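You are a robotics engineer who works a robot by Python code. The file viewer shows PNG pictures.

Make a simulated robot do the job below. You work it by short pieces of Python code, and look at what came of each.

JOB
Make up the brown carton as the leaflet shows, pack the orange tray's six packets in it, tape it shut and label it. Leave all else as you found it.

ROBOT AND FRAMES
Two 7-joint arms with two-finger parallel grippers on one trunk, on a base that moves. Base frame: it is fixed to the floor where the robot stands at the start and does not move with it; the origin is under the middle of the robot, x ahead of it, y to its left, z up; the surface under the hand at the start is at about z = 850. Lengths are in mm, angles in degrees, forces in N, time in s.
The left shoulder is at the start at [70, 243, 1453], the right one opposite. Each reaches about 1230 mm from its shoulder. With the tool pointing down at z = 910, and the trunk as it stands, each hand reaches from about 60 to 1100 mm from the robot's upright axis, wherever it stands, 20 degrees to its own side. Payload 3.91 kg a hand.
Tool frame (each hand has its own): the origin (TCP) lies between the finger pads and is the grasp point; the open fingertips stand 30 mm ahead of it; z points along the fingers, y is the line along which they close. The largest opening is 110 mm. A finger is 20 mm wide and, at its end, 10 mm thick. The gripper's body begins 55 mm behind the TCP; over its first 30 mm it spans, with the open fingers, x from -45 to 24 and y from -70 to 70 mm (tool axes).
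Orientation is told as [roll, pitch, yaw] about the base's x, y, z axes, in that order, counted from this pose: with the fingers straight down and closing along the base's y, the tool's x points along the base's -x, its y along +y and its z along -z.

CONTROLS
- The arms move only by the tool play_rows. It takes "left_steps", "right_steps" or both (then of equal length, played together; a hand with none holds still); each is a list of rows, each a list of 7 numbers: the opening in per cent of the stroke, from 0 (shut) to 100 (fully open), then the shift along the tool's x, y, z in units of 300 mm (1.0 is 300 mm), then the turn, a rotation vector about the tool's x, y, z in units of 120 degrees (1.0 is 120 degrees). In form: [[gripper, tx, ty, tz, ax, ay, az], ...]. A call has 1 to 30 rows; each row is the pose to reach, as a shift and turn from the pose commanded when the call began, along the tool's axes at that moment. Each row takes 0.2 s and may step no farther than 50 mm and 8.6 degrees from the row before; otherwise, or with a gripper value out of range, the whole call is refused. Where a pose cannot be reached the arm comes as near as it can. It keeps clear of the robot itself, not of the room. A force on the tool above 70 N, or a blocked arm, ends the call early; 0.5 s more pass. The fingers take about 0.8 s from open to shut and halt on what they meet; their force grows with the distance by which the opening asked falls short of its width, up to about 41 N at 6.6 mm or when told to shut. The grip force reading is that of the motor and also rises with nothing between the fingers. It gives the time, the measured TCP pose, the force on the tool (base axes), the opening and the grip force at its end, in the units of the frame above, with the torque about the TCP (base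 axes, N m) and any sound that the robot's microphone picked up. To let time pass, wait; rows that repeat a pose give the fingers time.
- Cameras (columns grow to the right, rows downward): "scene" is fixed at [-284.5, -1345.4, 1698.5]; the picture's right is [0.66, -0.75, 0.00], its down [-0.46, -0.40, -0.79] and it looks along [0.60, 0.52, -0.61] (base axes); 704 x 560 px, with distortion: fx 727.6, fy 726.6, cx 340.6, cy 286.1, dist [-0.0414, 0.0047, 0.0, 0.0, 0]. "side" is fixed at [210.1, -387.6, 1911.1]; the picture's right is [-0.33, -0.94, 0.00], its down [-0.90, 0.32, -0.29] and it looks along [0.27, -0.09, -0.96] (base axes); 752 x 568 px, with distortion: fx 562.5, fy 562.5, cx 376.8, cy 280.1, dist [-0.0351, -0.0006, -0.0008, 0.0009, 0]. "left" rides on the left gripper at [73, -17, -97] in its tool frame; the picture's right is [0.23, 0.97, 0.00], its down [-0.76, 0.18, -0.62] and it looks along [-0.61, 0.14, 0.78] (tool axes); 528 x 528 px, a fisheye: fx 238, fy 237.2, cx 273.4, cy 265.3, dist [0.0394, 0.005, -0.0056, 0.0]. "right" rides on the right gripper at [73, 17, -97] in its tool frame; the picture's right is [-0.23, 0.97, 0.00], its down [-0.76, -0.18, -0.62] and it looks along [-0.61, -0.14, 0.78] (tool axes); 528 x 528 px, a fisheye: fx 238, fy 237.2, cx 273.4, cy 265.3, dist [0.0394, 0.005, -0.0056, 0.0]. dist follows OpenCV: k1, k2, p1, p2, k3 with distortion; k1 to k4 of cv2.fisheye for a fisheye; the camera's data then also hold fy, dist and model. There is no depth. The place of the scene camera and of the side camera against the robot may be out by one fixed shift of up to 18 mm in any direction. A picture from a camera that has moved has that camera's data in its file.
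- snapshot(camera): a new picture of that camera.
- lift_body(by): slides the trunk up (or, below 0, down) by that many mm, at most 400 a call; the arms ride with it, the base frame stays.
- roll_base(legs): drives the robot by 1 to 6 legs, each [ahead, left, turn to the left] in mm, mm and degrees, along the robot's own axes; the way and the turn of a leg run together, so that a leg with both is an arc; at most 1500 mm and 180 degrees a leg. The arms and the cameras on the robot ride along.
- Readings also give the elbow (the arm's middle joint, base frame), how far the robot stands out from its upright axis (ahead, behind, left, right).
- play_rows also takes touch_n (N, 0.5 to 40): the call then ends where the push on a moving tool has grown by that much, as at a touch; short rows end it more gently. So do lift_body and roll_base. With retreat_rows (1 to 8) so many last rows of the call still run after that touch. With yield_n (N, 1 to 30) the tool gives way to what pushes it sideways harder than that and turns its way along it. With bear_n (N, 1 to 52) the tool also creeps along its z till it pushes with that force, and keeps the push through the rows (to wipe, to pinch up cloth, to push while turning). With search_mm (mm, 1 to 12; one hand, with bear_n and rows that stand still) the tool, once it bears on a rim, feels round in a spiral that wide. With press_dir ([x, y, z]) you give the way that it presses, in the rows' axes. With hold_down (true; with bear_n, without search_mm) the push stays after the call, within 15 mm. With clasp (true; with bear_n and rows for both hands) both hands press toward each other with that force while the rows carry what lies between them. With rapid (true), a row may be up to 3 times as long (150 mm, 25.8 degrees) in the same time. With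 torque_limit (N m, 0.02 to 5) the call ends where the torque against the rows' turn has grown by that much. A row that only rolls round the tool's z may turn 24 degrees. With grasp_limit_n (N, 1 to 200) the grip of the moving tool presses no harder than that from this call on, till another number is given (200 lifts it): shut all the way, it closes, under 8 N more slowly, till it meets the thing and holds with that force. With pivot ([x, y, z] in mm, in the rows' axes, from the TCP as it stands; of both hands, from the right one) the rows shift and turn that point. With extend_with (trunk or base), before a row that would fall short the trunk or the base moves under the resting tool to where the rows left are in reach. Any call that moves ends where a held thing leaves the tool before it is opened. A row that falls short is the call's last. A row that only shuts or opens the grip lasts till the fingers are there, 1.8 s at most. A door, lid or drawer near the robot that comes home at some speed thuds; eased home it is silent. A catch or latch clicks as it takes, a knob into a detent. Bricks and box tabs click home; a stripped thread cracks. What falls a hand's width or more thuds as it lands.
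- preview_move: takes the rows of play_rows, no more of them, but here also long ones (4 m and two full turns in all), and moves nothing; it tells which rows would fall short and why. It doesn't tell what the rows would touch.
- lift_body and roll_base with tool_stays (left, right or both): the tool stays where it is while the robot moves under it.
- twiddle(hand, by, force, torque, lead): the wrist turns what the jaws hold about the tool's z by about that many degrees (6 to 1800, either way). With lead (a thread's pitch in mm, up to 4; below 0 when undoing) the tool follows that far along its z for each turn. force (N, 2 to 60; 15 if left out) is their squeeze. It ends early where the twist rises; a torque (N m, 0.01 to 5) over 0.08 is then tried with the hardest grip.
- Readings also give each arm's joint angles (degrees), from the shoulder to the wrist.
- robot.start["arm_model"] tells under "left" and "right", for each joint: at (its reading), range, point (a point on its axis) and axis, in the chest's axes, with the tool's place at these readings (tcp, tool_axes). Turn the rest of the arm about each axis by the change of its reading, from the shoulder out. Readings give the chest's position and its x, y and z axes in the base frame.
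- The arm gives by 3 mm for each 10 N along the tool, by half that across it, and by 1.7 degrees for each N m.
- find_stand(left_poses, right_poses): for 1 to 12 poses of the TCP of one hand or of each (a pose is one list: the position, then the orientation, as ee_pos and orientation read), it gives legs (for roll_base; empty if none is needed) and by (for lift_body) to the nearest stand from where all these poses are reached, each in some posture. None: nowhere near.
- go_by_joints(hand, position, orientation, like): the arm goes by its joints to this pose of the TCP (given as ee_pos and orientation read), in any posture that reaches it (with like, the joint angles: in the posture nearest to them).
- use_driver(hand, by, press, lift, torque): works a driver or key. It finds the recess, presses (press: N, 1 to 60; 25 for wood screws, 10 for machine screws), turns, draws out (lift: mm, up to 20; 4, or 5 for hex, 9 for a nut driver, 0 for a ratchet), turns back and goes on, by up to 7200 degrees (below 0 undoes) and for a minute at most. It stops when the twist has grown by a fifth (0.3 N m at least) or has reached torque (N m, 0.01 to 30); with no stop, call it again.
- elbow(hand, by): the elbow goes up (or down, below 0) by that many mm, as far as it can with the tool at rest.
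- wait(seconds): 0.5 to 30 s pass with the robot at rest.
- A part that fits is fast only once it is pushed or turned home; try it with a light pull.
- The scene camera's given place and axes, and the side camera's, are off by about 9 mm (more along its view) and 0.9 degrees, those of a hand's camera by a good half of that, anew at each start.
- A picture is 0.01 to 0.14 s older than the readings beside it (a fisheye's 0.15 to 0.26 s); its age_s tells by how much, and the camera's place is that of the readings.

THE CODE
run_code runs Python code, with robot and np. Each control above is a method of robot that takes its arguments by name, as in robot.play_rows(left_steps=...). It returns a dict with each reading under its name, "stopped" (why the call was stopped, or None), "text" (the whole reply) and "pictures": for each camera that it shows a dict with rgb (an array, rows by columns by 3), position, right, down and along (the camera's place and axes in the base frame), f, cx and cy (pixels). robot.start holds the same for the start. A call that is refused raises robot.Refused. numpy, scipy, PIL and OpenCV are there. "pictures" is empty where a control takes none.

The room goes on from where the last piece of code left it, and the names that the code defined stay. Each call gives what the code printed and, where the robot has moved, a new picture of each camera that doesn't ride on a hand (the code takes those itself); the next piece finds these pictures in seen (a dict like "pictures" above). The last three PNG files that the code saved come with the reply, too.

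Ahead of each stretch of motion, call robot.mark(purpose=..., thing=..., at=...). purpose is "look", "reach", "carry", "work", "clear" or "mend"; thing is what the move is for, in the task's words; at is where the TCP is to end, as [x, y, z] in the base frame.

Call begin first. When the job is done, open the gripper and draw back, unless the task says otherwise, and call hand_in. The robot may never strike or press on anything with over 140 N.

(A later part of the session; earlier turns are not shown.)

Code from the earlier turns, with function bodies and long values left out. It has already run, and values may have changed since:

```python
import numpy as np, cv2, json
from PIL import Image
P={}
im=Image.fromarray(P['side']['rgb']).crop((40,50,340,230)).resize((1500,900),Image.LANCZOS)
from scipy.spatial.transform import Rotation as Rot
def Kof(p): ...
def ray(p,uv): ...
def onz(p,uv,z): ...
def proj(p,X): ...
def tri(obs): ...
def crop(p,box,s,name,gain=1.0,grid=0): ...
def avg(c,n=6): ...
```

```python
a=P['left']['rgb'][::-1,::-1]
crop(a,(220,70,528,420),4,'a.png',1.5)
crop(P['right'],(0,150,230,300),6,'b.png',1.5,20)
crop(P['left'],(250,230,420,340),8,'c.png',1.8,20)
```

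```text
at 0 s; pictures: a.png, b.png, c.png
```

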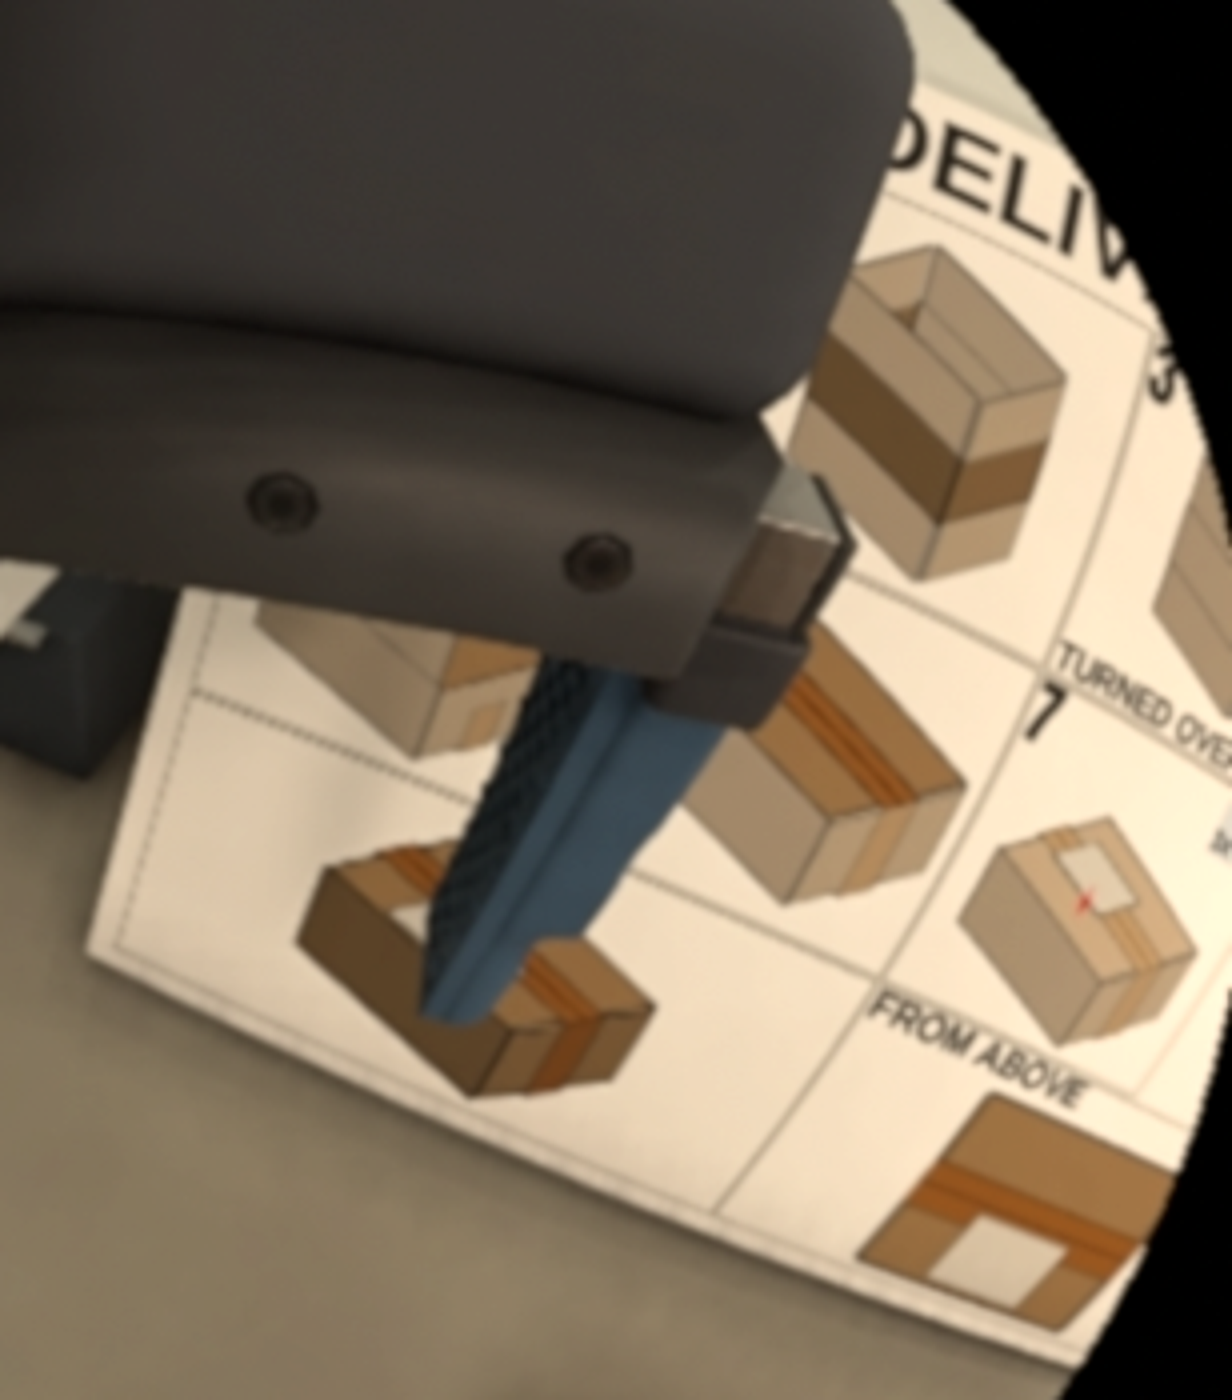

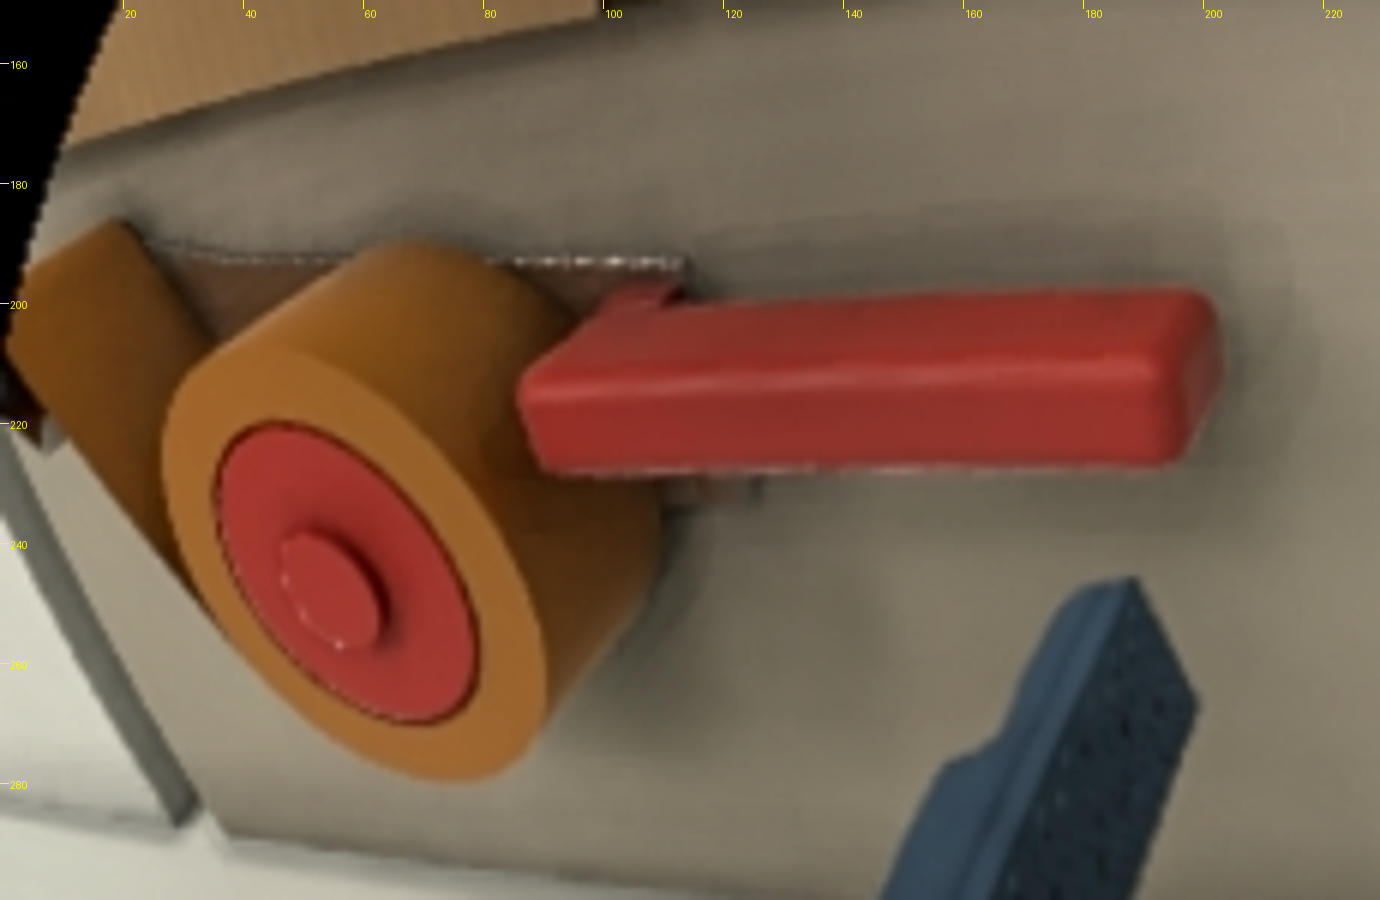

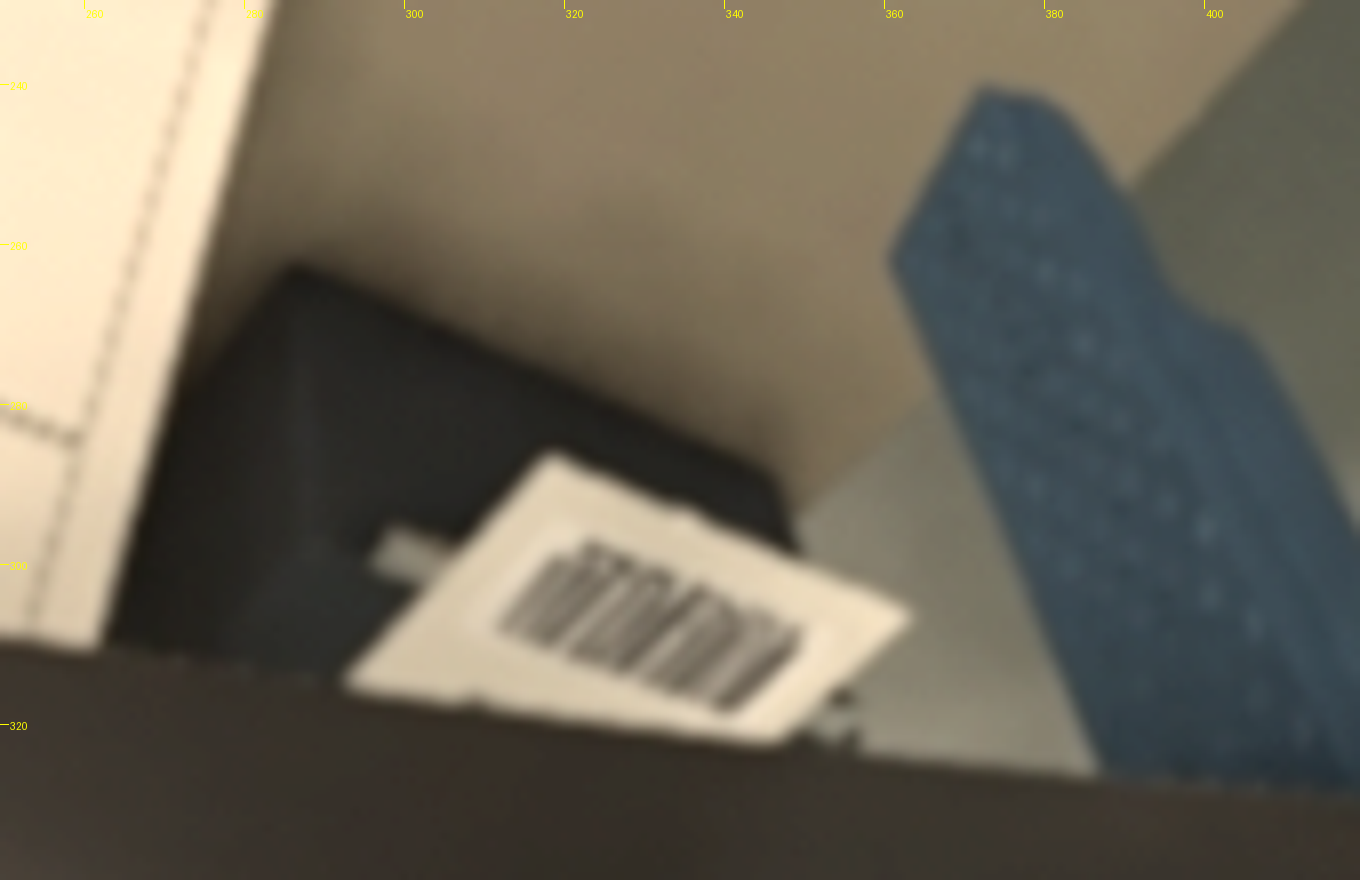

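```python
np.set_printoptions(precision=1,suppress=True,linewidth=150)
sc=lambda x,y:(210+x/4-.5,240+y/4-.5)
sd=lambda x,y:(420+x/4.5-.5,100+y/4.5-.5)
pts_sc={'nearL':sc(83,308),'farL':sc(600,108),'farR':sc(1244,661),'nearR':sc(642,993),'nearslotout':sc(275,537),'nearslotin':sc(463,455),'farslotin':sc(665,369),'farslotout':sc(826,297),'Lnear':sc(258,236),'Lfar':sc(435,167),'Rnear':sc(857,888),'Rfar':sc(1075,766)}
pts_sd={'nearL':sd(163,1138),'farL':sd(100,521),'farR':sd(1057,454),'nearslotout':sd(588,1109),'nearslotin':sd(556,903),'Lnear':sd(131,928),'Lfar':sd(109,716),'Rnear':sd(1155,864),'Rfar':sd(1105,645)}
pts_r={'farL':(543/2,274/2),'Lfar':(563/2,82/2),'farslotout':(202/2,299/2),'farslotin':(184/2,132/2)}
for k in pts_sc:
    s=f"{k:12s} sc{onz(P['scene'],pts_sc[k],857)[0]}"
    if k in pts_sd: s+=f" sd{onz(P['side'],pts_sd[k],857)[0]} tri{tri([(P['scene'],pts_sc[k]),(P['side'],pts_sd[k])])}"
    if k in pts_r: s+=f" r{onz(P['right'],pts_r[k],857)[0]}"
    print(s)
print('table side',onz(P['side'],[(15,422),(645,102),(703,385),(35,220)],850))
print('table scene',onz(P['scene'],[(336,541),(638,368),(100,219),(420,207),(140,120)],850))
print('tray',onz(P['side'],[(207,245),(389,268),(375,373),(184,344)],868))
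print('leaflet',onz(P['side'],[(114,220),(321,207),(318,124)],852))
print('leaflet top',tri([(P['scene'],(272,19.5)),(P['side'],(52.5,75.5))]),tri([(P['scene'],(371.5,76)),(P['side'],(303,60))]))
```

```text
nearL        sc[ 340.7 -535.   857. ] sd[ 322.8 -585.   857. ] tri(array([ 314.8, -575.3,  897.5]), [4.2, 4.2])
farL         sc[ 611.3 -611.8  857. ] sd[ 592.  -661.4  857. ] tri(array([ 573. , -648.1,  898. ]), [4.4, 4.4]) r[ 593.9 -652.   857. ]
farR         sc[  494.7 -1039.3   857. ] sd[  478.1 -1087.6   857. ] tri(array([  463. , -1055.9,   898.2]), [5.4, 5.4])
nearR        sc[ 217.8 -961.   857. ]
nearslotout  sc[ 294.  -703.9  857. ] sd[ 274.4 -758.5  857. ] tri(array([ 267.6, -739.9,  902.3]), [4.7, 4.7])
nearslotin   sc[ 381.4 -728.9  857. ] sd[ 361.  -782.5  857. ] tri(array([ 350.6, -763. ,  901.9]), [4.5, 4.5])
farslotin    sc[ 480.7 -758.5  857. ] r[ 459.8 -799.5  857. ]
farslotout   sc[ 567.1 -782.2  857. ] r[ 546.2 -826.5  857. ]
Lnear        sc[ 429.4 -557.3  857. ] sd[ 411.7 -605.5  857. ] tri(array([ 400.5, -595.1,  896.3]), [4.2, 4.2])
Lfar         sc[ 522.5 -583.3  857. ] sd[ 504.3 -631.5  857. ] tri(array([ 489.4, -619.9,  896.6]), [4.3, 4.3]) r[ 510.  -623.9  857. ]
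Rnear        sc[ 304.5 -990.4  857. ] sd[  289.3 -1037.7   857. ] tri(array([  281.9, -1009.1,   897.2]), [5.3, 5.3])
Rfar         sc[  405.4 -1018.5   857. ] sd[  387.6 -1064.6   857. ] tri(array([  377.2, -1035.5,   897.2]), [4.3, 4.3])
table side [[  471.6   235.7   850. ]
 [  697.9 -1183.9   850. ]
 [  109.  -1004.2   850. ]
 [  864.5   130.6   850. ]]
table scene [[  126.5  -978.1   850. ]
 [  704.6 -1144.1   850. ]
 [  381.3   -65.    850. ]
 [  880.8  -562.2   850. ]
 [  747.3   286.9   850. ]]
tray [[ 683.2 -197.7  868. ]
 [ 518.6 -521.3  868. ]
 [ 335.6 -428.2  868. ]
 [ 505.3 -106.8  868. ]]
leaflet [[ 807.4  -27.   852. ]
 [ 692.9 -436.4  852. ]
 [ 879.8 -489.2  852. ]]
leaflet top (array([ 912.3,  -86.5, 1160.1]), [1.0, 1.0]) (array([ 809. , -472.5, 1151.8]), [1.2, 1.2])
at 0 s; pictures: none, as the robot has not moved
```

```python
R0=np.diag([-1.,1,-1])
def Rof(o): return Rot.from_euler('xyz',o,degrees=True).as_matrix()@R0
def oriof(R): return Rot.from_matrix(R@R0.T).as_euler('xyz',degrees=True)
S=robot.start
def tips(pos,o,w):
    R=Rof(o); out=[]
    for s in(-1,1):
        for x in(-10,10):
            for y in (w/2,w/2+10):
                out.append(np.array(pos)+R@np.array([x,s*y,30]))
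    return np.array(out)
def overlay(p,X,box,s,name,gain=1.5,lines=None):
    from PIL import ImageDraw
    crop(p,box,s,name,gain,20); im=Image.open(name); d=ImageDraw.Draw(im)
    uv=proj(p,X); xy=(uv+.5-np.array(box[:2]))*s
    for x,y in xy: d.ellipse([x-2,y-2,x+2,y+2],outline=(0,255,0))
    if lines:
        for i,j in lines: d.line([tuple(xy[i]),tuple(xy[j])],fill=(0,255,0))
    im.save(name)
tr=tips(S['right_ee_pos'],S['right_orientation'],110); tl=tips(S['left_ee_pos'],S['left_orientation'],110)
overlay(P['scene'],np.r_[tr,tl],(160,40,440,250),5,'a.png')
overlay(P['side'],np.r_[tr,tl],(20,120,480,250),3.3,'b.png',2)
overlay(P['right'],np.r_[tr],(130,180,430,350),4,'c.png',2)
```

```text
at 0 s; pictures: a.png, b.png, c.png
```

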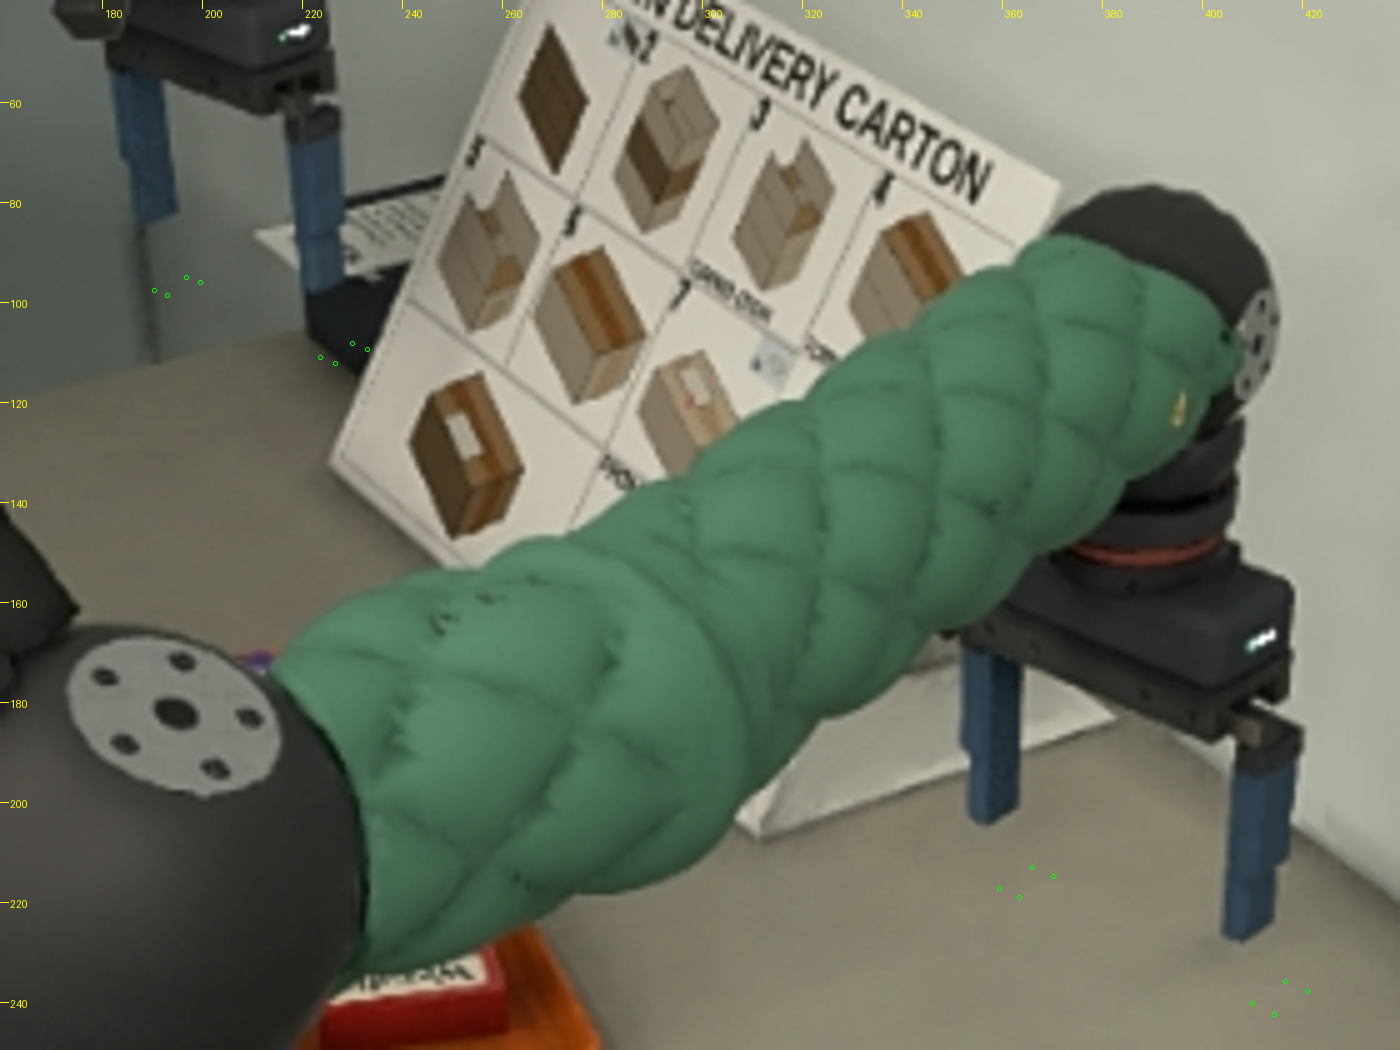

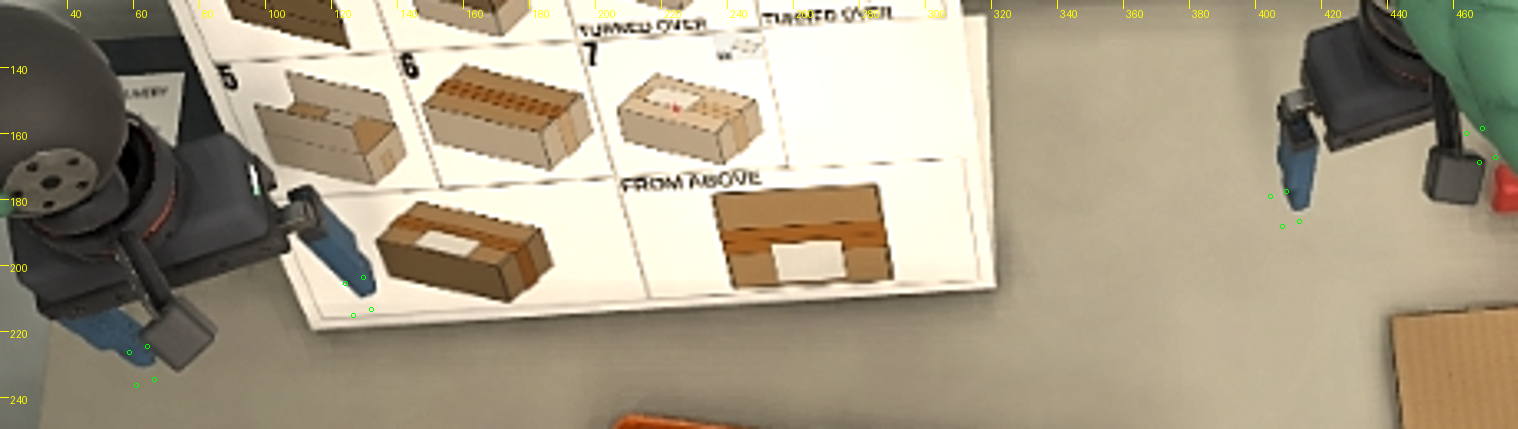

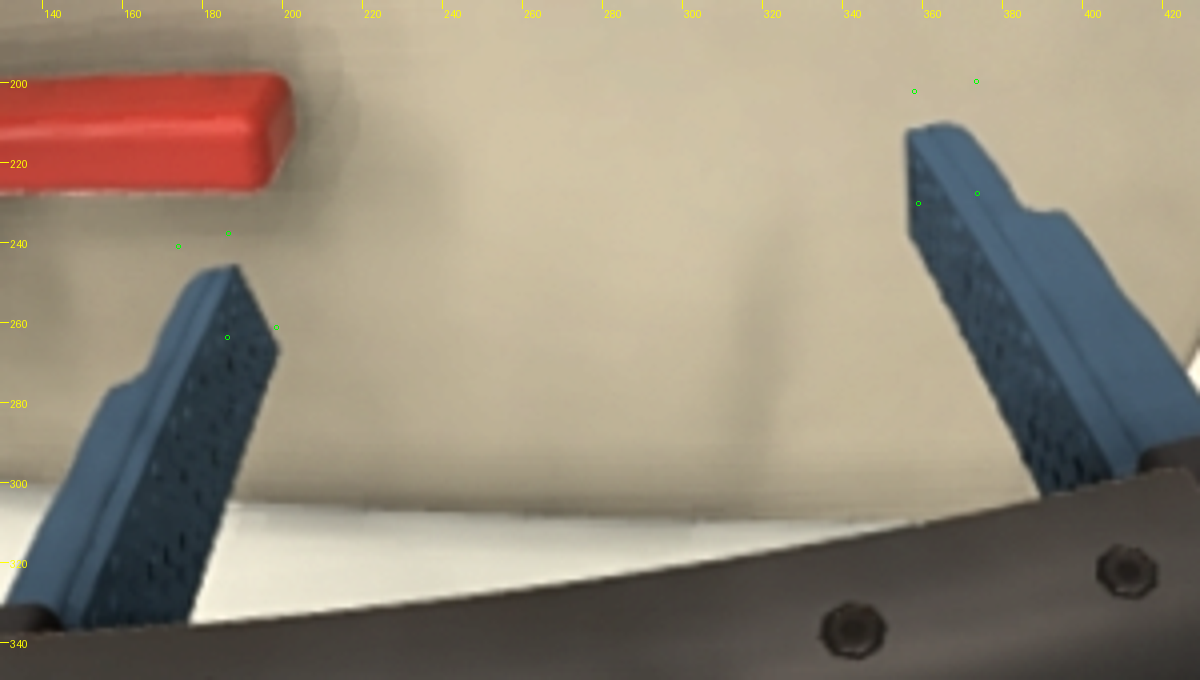

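```python
overlay(P['left'],np.r_[tl],(130,180,430,350),4,'a.png',2)
crop(P['left'],(0,0,300,260),4.5,'b.png',1.5,20)
crop(P['right'],(260,0,528,320),4,'c.png',1.5,20)
```

```text
at 0 s; pictures: a.png, b.png, c.png
```

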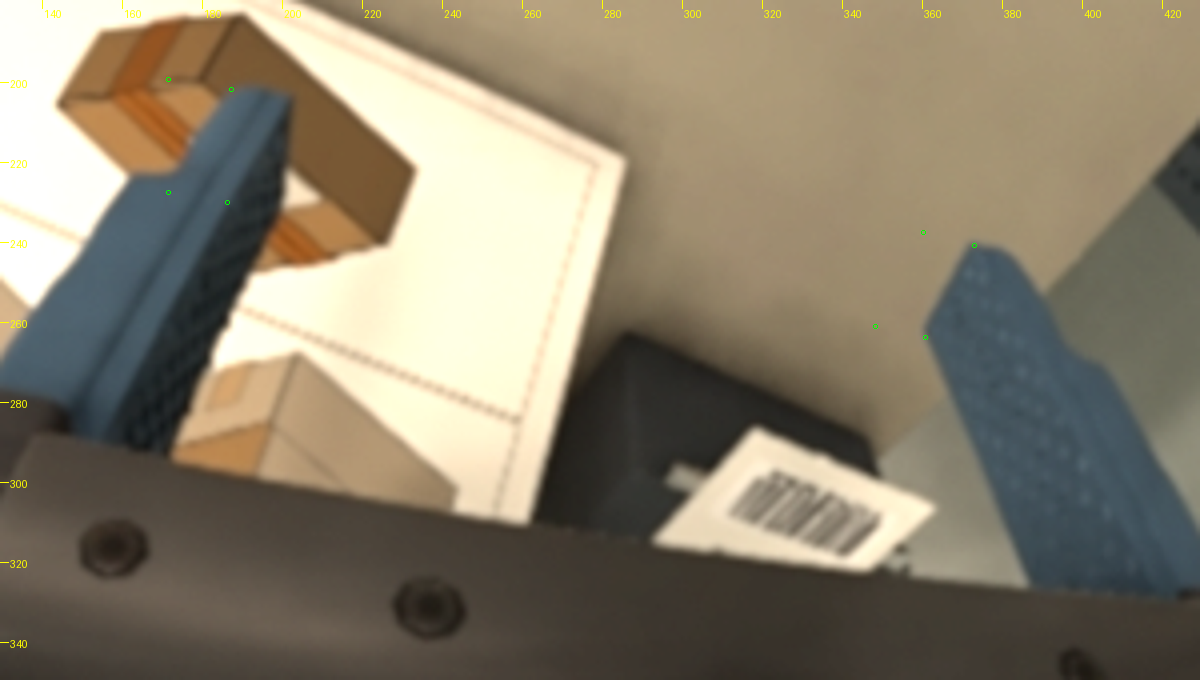

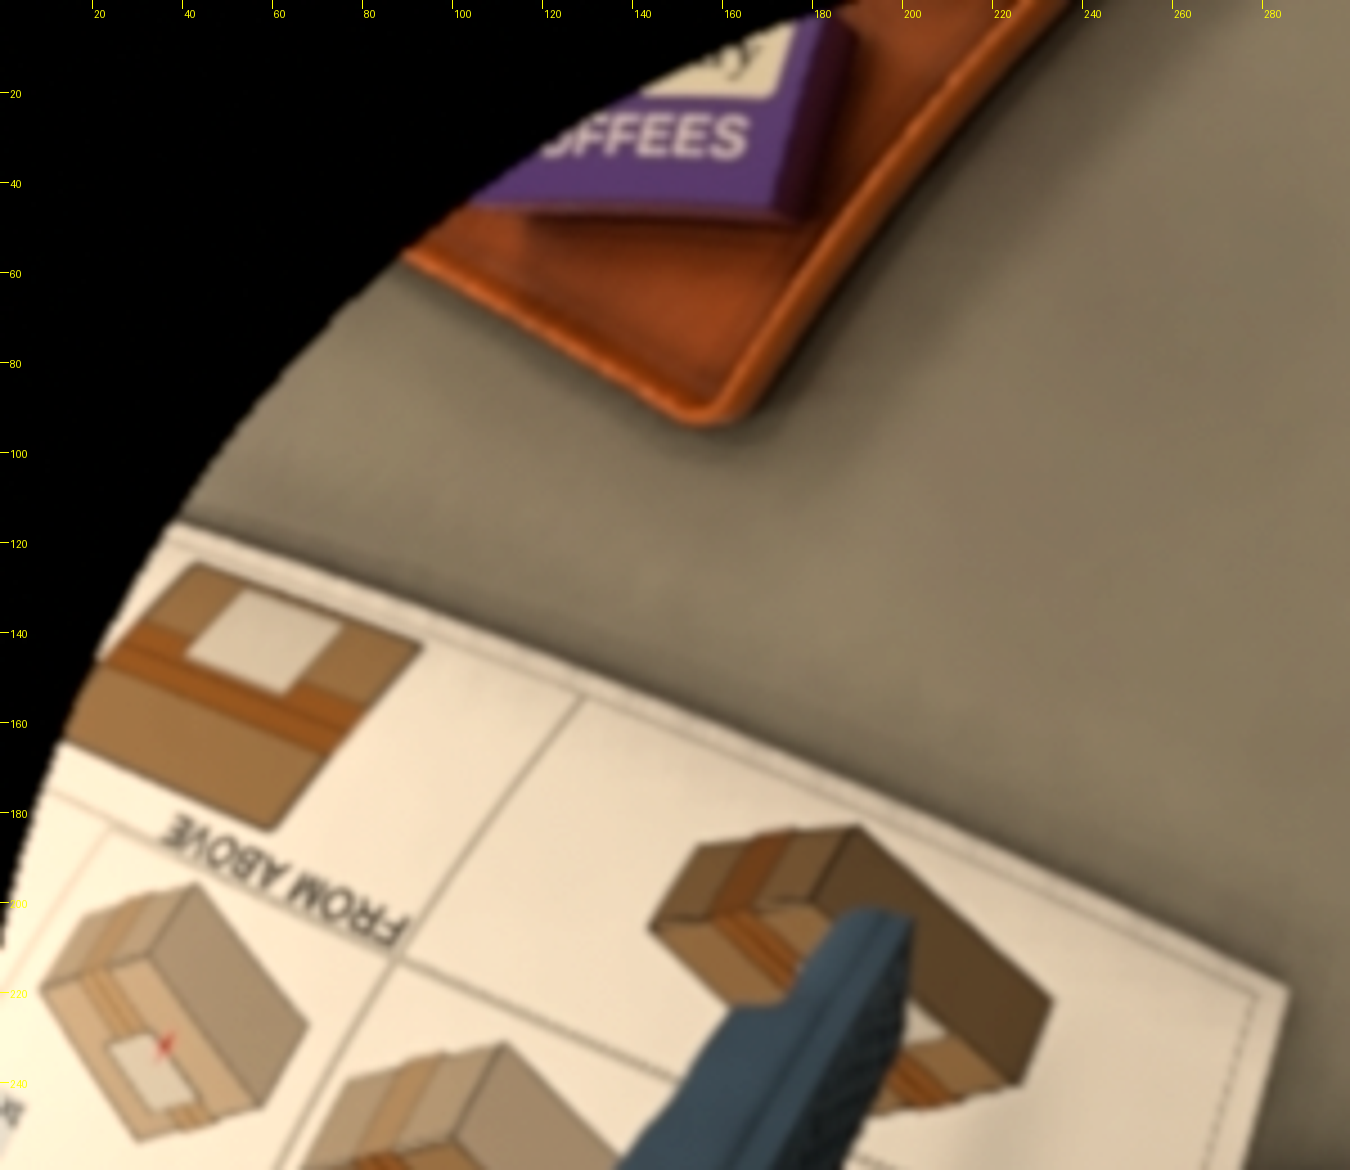

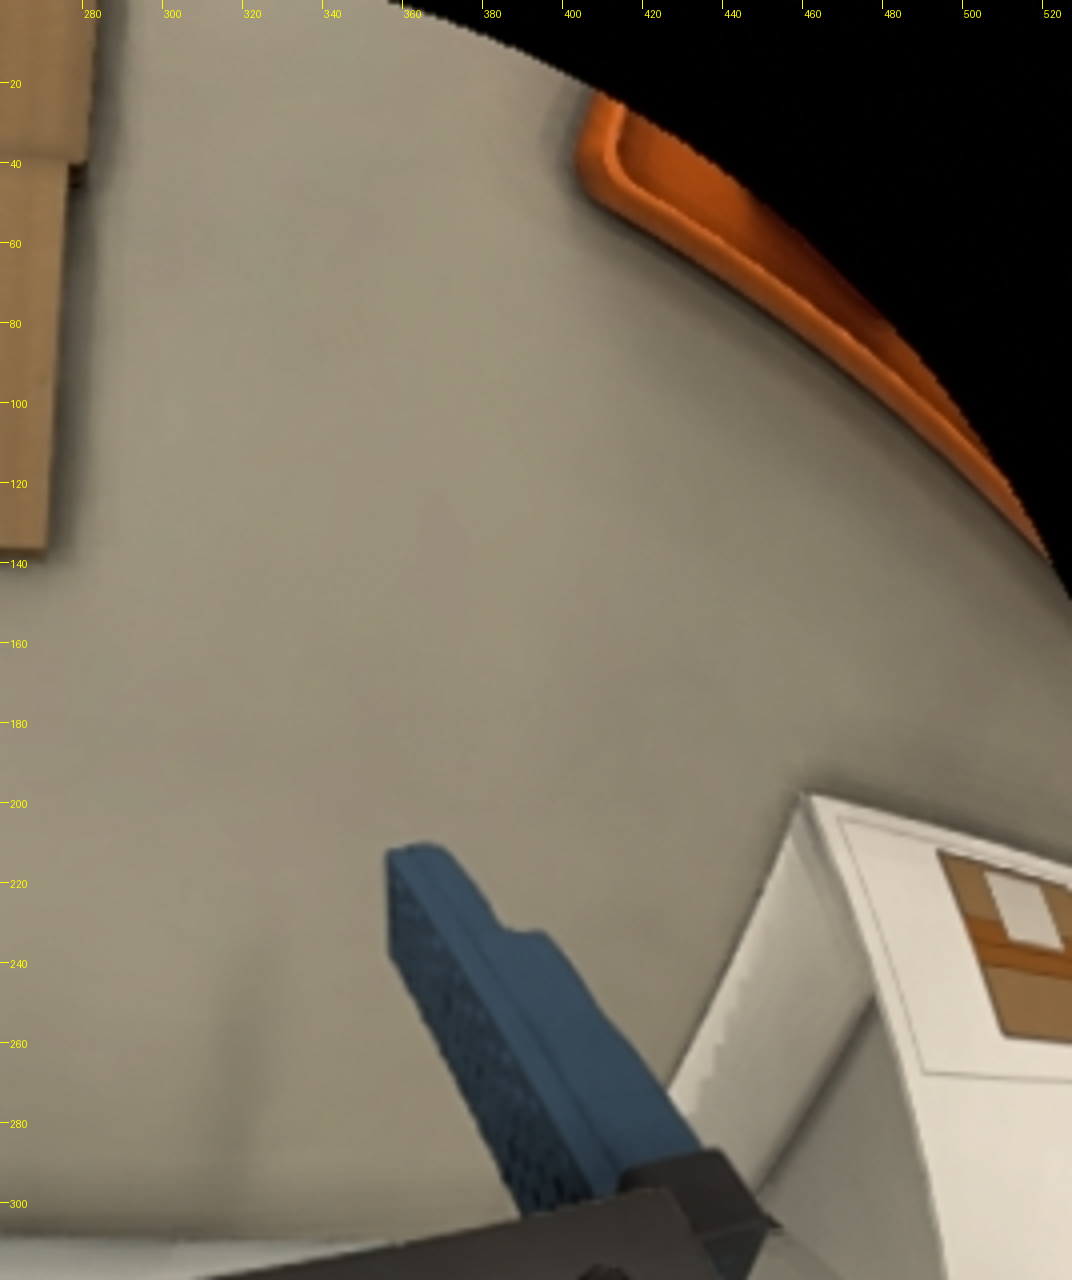

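```python
from scipy.optimize import least_squares
CAMS=['scene','side','left','right']
CAL={c:np.zeros(6) for c in CAMS}
for c in CAMS: P[c]['name']=c
def corr(p,d=None):
    if 'raw' in p: p=p['raw']
    if d is None: d=CAL[p['name']]
    A=np.stack([p['right'],p['down'],p['along']],1)
    U,_,Vt=np.linalg.svd(A); A=U@Vt
    q=dict(p); q['raw']=p; q['position']=p['position']+A@d[:3]
    B=A@Rot.from_rotvec(np.radians(d[3:])).as_matrix()
    q['right'],q['down'],q['along']=B[:,0],B[:,1],B[:,2]
    return q
def cp(box0,s): return lambda x,y:(box0[0]+x/s-.5,box0[1]+y/s-.5)
OBS=[] # (pic, uv, key or 3d point, sigma)
def toolpt(pos,o,t): return np.array(pos)+Rof(o)@np.array(t,float)
rp,ro,lp,lo=S['right_ee_pos'],S['right_orientation'],S['left_ee_pos'],S['left_orientation']
h=cp((130,180),4)
for uv,t in [(h(237,265),(10,-55,30)),(h(279,350),(-10,-55,30)),(h(906,130),(10,55,30)),(h(909,235),(-10,55,30))]: OBS.append((P['right'],uv,toolpt(rp,ro,t),1.5))
for uv,t in [(h(293,95),(10,-55,30)),(h(286,198),(-10,-55,30)),(h(972,240),(10,55,30)),(h(924,328),(-10,55,30))]: OBS.append((P['left'],uv,toolpt(lp,lo,t),1.5))
a=cp((160,40),5)
for uv,X in [(a(1238,941),toolpt(rp,ro,(10,-63,30))),(a(1273,921),toolpt(rp,ro,(-10,-63,30))),(a(985,825),toolpt(rp,ro,(10,55,30))),(a(1018,808),toolpt(rp,ro,(-10,55,30))),(a(314,299),toolpt(lp,lo,(10,-63,30))),(a(345,286),toolpt(lp,lo,(-10,-63,30))),(a(146,224),toolpt(lp,lo,(10,55,30))),(a(177,211),toolpt(lp,lo,(-10,55,30)))]: OBS.append((P['scene'],uv,X,0.8))
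b=cp((20,120),3.3)
for uv,X in [(b(1309,207),toolpt(rp,ro,(10,55,30))),(b(376,292),toolpt(lp,lo,(10,-63,30))),(b(154,362),toolpt(lp,lo,(10,55,30)))]: OBS.append((P['side'],uv,X,1.0))
for k in pts_sc:
    OBS.append((P['scene'],pts_sc[k],'c_'+k,0.6))
    if k in pts_sd: OBS.append((P['side'],pts_sd[k],'c_'+k,0.6))
rr=cp((260,0),4); ll=cp((0,0),4.5); s2=cp((0,50),4.5); s1=cp((200,10),6)
OBS+=[(P['right'],rr(46,548),'c_farL',.8),(P['right'],rr(87,160),'c_Lfar',.8),(P['right'],(100.5,148),'c_farslotout',2),(P['right'],(92,66),'c_farslotin',2)]
OBS+=[(P['right'],rr(806,793),'l_br',1),(P['side'],s2(1448,707),'l_br',.7),(P['scene'],a(762,838),'l_br',.8)]
OBS+=[(P['left'],ll(1290,988),'l_bl',1),(P['side'],s2(517,764),'l_bl',.7),(P['scene'],s1(153,738),'l_bl',.8)]
OBS+=[(P['side'],s2(237,118),'l_tl',.7),(P['scene'],s1(435,60),'l_tl',.7),(P['side'],s2(1366,47),'l_tr',.7),(P['scene'],s1(1034,400),'l_tr',.7)]
OBS+=[(P['side'],s2(1436,336),'l_back',.7),(P['scene'],s1(1101,1042),'l_back',.7)]
OBS+=[(P['side'],s2(1308,694),'p1',.6),(P['right'],rr(937,850),'p1',.8),(P['left'],ll(197,562),'p1',.8)]
OBS+=[(P['side'],s2(1090,709),'p2',.6),(P['left'],ll(423,647),'p2',.8)]
OBS+=[(P['side'],s2(1062,578),'p3',.6),(P['left'],ll(272,832),'p3',.8)]
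OBS+=[(P['side'],s2(1287,566),'p4',.6),(P['right'],rr(1004,1034),'p4',.8)]
OBS+=[(P['side'],s2(783,727),'p5',.6),(P['left'],ll(858,825),'p5',.8),(P['scene'],s1(303,827),'p5',.7)]
OBS+=[(P['side'],s2(845,677),'p6',.6),(P['left'],ll(697,846),'p6',.8)]
OBS+=[(P['side'],s2(1012,462),'p7',.6),(P['left'],ll(165,1045),'p7',.8),(P['scene'],s1(586,662),'p7',.7)]
OBS+=[(P['side'],sd(668,237),'hub',.7),(P['scene'],cp((390,240),7)(720,420),'hub',.7),(P['right'],cp((0,150),6)(330,592),'hub',1)]
OBS+=[(P['side'],sd(1018,17),'t_fr',1.),(P['scene'],(638,368),'t_fr',1.),(P['right'],cp((0,150),6)(226,840),'t_fr',1.5)]
PLANES=[(['c_'+k for k in pts_sc],1.5),(['l_br','l_bl','l_back','t_fr'],2.5)]
def bundle(extra=None):
    keys=sorted({o[2] for o in OBS if isinstance(o[2],str)})
    X0=[]
    for k in keys:
        ob=[(corr(o[0]),o[1]) for o in OBS if isinstance(o[2],str) and o[2]==k]
        X0.append(tri(ob)[0] if len(ob)>1 else onz(ob[0][0],ob[0][1],860)[0])
    x0=np.r_[np.concatenate([CAL[c] for c in CAMS]),np.concatenate(X0)]
    def res(x,show=False):
        cal={c:x[6*i:6*i+6] for i,c in enumerate(CAMS)}; X=dict(zip(keys,x[24:].reshape(-1,3))); r=[]; cache={}
        for p,uv,k,sg in OBS:
            if id(p) not in cache: cache[id(p)]=corr(p,cal[p['name']])
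            e=(proj(cache[id(p)],X[k] if isinstance(k,str) else k)[0]-uv)
            if show and np.abs(e/sg).max()>1.5: print(p['name'],k,e)
            r+=list(e/sg)
        for c in CAMS:
            r+=list(cal[c][:3]/(14 if c in('scene','side') else 4))+list(cal[c][3:]/(0.7 if c in('scene','side') else 0.5))
        for ks,sg in PLANES:
            z=np.array([X[k][2] for k in ks]); r+=list((z-z.mean())/sg)
        if extra: r+=list(extra(X))
        return np.array(r)
    o=least_squares(res,x0,loss='soft_l1',f_scale=2); res(o.x,True)
    for i,c in enumerate(CAMS): CAL[c]=o.x[6*i:6*i+6]; print(c,np.round(CAL[c],2).tolist())
    return dict(zip(keys,o.x[24:].reshape(-1,3)))
XX=bundle()
for k,v in XX.items(): print(k,v)
```

```text
scene [10.32, 16.68, -2.13, -0.43, 0.12, -0.49]
side [1.22, 9.07, 11.38, 0.11, -0.39, -0.15]
left [-8.67, -0.52, -1.6, -0.1, -0.16, -0.14]
right [-1.28, -3.73, -4.67, 0.3, 0.51, 0.07]
c_Lfar [ 500.6 -621.7  856. ]
c_Lnear [ 408.2 -596.9  856.7]
c_Rfar [  386.9 -1047.5   858.8]
c_Rnear [  288.9 -1020.5   858.6]
c_farL [ 586.5 -650.3  857.4]
c_farR [  474.8 -1068.1   859.4]
c_farslotin [ 456.6 -795.6  859.7]
c_farslotout [ 540.2 -819.   860.4]
c_nearL [ 320.5 -576.8  857.3]
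c_nearR [ 203.4 -992.1  858.7]
c_nearslotin [ 358.7 -768.6  860.6]
c_nearslotout [ 273.3 -745.1  860.9]
hub [ 612.4 -923.2  906. ]
l_back [ 870.7 -480.3  851.8]
l_bl [799.2 -23.3 853.1]
l_br [ 687.2 -429.2  850.7]
l_tl [ 941.6  -64.6 1116.3]
l_tr [ 828.7 -469.2 1115.2]
p1 [ 708.2 -371.5  862.1]
p2 [ 733.6 -277.4  864.5]
p3 [ 766.6 -287.8  921.3]
p4 [ 740.6 -380.6  920.7]
p5 [ 770.5 -145.2  865. ]
p6 [ 773.9 -181.1  885. ]
p7 [ 795.8 -286.4  972.8]
t_fr [  690.3 -1167.4   847.5]
at 0 s; pictures: none, as the robot has not moved
```

```python
d=(XX['c_nearL']-XX['c_nearR']+XX['c_farL']-XX['c_farR']+XX['c_Lfar']-XX['c_Rfar']+XX['c_Lnear']-XX['c_Rnear'])
print('carton yaw',np.degrees(np.arctan2(d[1],d[0]))-90)
YAW=-15.5
RT=Rot.from_euler('z',YAW,degrees=True).as_matrix()
def T(X): return np.array(X,float)@RT      # base -> table
def B(X): return np.array(X,float)@RT.T    # table -> base
for k,v in XX.items(): print(k,T(v))
Q={c:corr(P[c]) for c in CAMS}
print('table side',T(onz(Q['side'],[(15,422),(645,102),(703,385),(35,220)],850)))
print('table scene',T(onz(Q['scene'],[(336,541),(638,368),(100,219),(420,207),(140,120)],850)))
print('tray',T(onz(Q['side'],[(207,245),(389,268),(375,373),(184,344)],868)))
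for z in (150,250): print('basket',z,T(onz(Q['side'],[(436,420),(578,410)],z)),T(onz(Q['scene'],[(222,552),(302,507)],z)))
for z in (200,300): print('base',z,T(onz(Q['side'],[(275,464),(186,545),(365,530)],z)))
print('shelf',tri([(Q['side'],sd(1172,403)),(Q['scene'],(564,434))]),T(tri([(Q['side'],sd(1172,403)),(Q['scene'],(564,434))])[0]))
b7=cp((390,240),7); r6=cp((0,150),6)
def t3(*obs):
    X,e=tri([(Q[c],uv) for c,uv in obs]); return T(X),e
print('roller top',t3(('scene',b7(835,770)),('side',sd(926,350))))
print('blade top',t3(('scene',b7(845,697)),('side',sd(893,305))))
print('handle end top near',t3(('scene',b7(133,135)),('right',r6(1175,365)),('side',sd(243,345))))
print('handle end top far',t3(('scene',b7(183,113)),('right',r6(1175,465)),('side',sd(243,316))))
print('handle end bot near',t3(('scene',b7(128,218)),('right',r6(1205,292)),('side',sd(237,378))))
print('handle front top near',t3(('scene',b7(440,380)),('right',r6(520,395))))
print('handle front top far',t3(('scene',b7(488,360)),('right',r6(545,470))))
print('plate corner',t3(('scene',b7(375,485)),('right',r6(688,260))))
print('label',t3(('scene',s1(66,462)),('left',cp((250,230),8)(913,612))))
```

```text
carton yaw -15.350456220133992
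c_Lfar [ 648.6 -465.3  856. ]
c_Lnear [ 552.9 -466.1  856.7]
c_Rfar [ 652.8 -906.   858.8]
c_Rnear [ 551.1 -906.2  858.6]
c_farL [ 739.  -469.9  857.4]
c_farR [ 742.9 -902.4  859.4]
c_farslotin [ 652.6 -644.6  859.7]
c_farslotout [ 739.4 -644.9  860.4]
c_nearL [ 463.  -470.2  857.3]
c_nearR [ 461.1 -901.7  858.7]
c_nearslotin [ 551.  -644.8  860.6]
c_nearslotout [ 462.5 -644.9  860.9]
hub [ 836.9 -726.   906. ]
l_back [ 967.4 -230.2  851.8]
l_bl [776.4 191.2 853.1]
l_br [ 776.9 -229.9  850.7]
l_tl [ 924.7  189.3 1116.3]
l_tr [ 923.9 -230.7 1115.2]
p1 [ 781.7 -168.7  862.1]
p2 [781.  -71.3 864.5]
p3 [815.6 -72.5 921.3]
p4 [ 815.4 -168.9  920.7]
p5 [781.3  66.  865. ]
p6 [794.1  32.3 885. ]
p7 [843.4 -63.4 972.8]
t_fr [ 977.2 -940.5  847.5]
table side [[ 384.7  352.6  850. ]
 [ 978.8 -937.1  850. ]
 [ 372.  -923.5  850. ]
 [ 788.2  358.7  850. ]]
table scene [[ 380.5 -941.   850. ]
 [ 972.3 -943.4  850. ]
 [ 375.3  -27.2  850. ]
 [ 977.4 -353.7  850. ]
 [ 622.   389.1  850. ]]
tray [[ 702.5   -4.4  868. ]
 [ 632.1 -356.8  868. ]
 [ 433.1 -317.4  868. ]
 [ 508.6   34.3  868. ]]
basket 150 [[ 372.1 -492.   150. ]
 [ 372.5 -926.3  150. ]] [[ 384.9 -447.1  150. ]
 [ 606.5 -441.3  150. ]]
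basket 250 [[ 368.  -482.   250. ]
 [ 368.4 -891.5  250. ]] [[ 365.6 -508.3  250. ]
 [ 572.7 -502.9  250. ]]
base 200 [[ 275.3  -12.1  200. ]
 [  71.4  241.7  200. ]
 [  82.6 -261.2  200. ]]
base 300 [[ 276.8  -30.1  300. ]
 [  84.9  208.7  300. ]
 [  95.4 -264.6  300. ]]
shelf (array([  484. , -1142.2,   841.7]), [1.2, 1.2]) [ 771.7 -971.3  841.7]
roller top (array([ 777.1, -831.1,  902.6]), [0.3, 0.3])
blade top (array([ 794.9, -817.3,  907.2]), [2.6, 2.6])
handle end top near (array([ 803.2, -536.6,  890.1]), [0.2, 1.3, 1.5])
handle end top far (array([ 818.3, -538. ,  892. ]), [0.2, 0.4, 0.6])
handle end bot near (array([ 801.5, -538.3,  863.7]), [0.6, 1.1, 0.9])
handle front top near (array([ 802. , -664.4,  892.5]), [0.1, 0.1])
handle front top far (array([ 817.5, -664.7,  892.5]), [0.1, 0.1])
plate corner (array([ 796. , -650.8,  850.6]), [1.1, 1.1])
label (array([801.5, 318.9, 927.1]), [0.5, 0.5])
at 0 s; pictures: none, as the robot has not moved
```

```python
from PIL import ImageDraw
def rect(p,u0,u1,v0,v1,z,s,name=None,gain=1.6,grid=20):
    # top view: picture up = +u, picture left = +v
    us=np.arange(u1,u0,-1/s); vs=np.arange(v1,v0,-1/s)
    U,V=np.meshgrid(us,vs,indexing='ij')
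    X=B(np.stack([U.ravel(),V.ravel(),np.full(U.size,z)],1))
    uv=proj(p,X).astype(np.float32).reshape(U.shape+(2,))
    a=cv2.remap(np.clip(p['rgb']*float(gain),0,255).astype(np.uint8),uv[...,0],uv[...,1],cv2.INTER_CUBIC)
    im=Image.fromarray(a); d=ImageDraw.Draw(im)
    for u in range(int(np.ceil(u0/grid))*grid,int(u1),grid):
        d.text((2,(u1-u)*s-5),str(u),fill=(255,255,0))
        for v in range(int(np.ceil(v0/grid))*grid,int(v1),grid):
            x,y=(v1-v)*s,(u1-u)*s; d.line([(x-2,y),(x+2,y)],fill=(0,255,255)); d.line([(x,y-2),(x,y+2)],fill=(0,255,255))
    for v in range(int(np.ceil(v0/grid))*grid,int(v1),grid): d.text(((v1-v)*s-10,2),str(v),fill=(255,255,0))
    if name: im.save(name)
    return im
rect(Q['side'],740,910,-870,-640,902,5,'a.png',2)
rect(Q['scene'],740,910,-870,-640,902,5,'b.png',2)
rect(Q['side'],420,720,-380,50,885,3,'c.png',1.6)
```

```text
at 0 s; pictures: a.png, b.png, c.png
```

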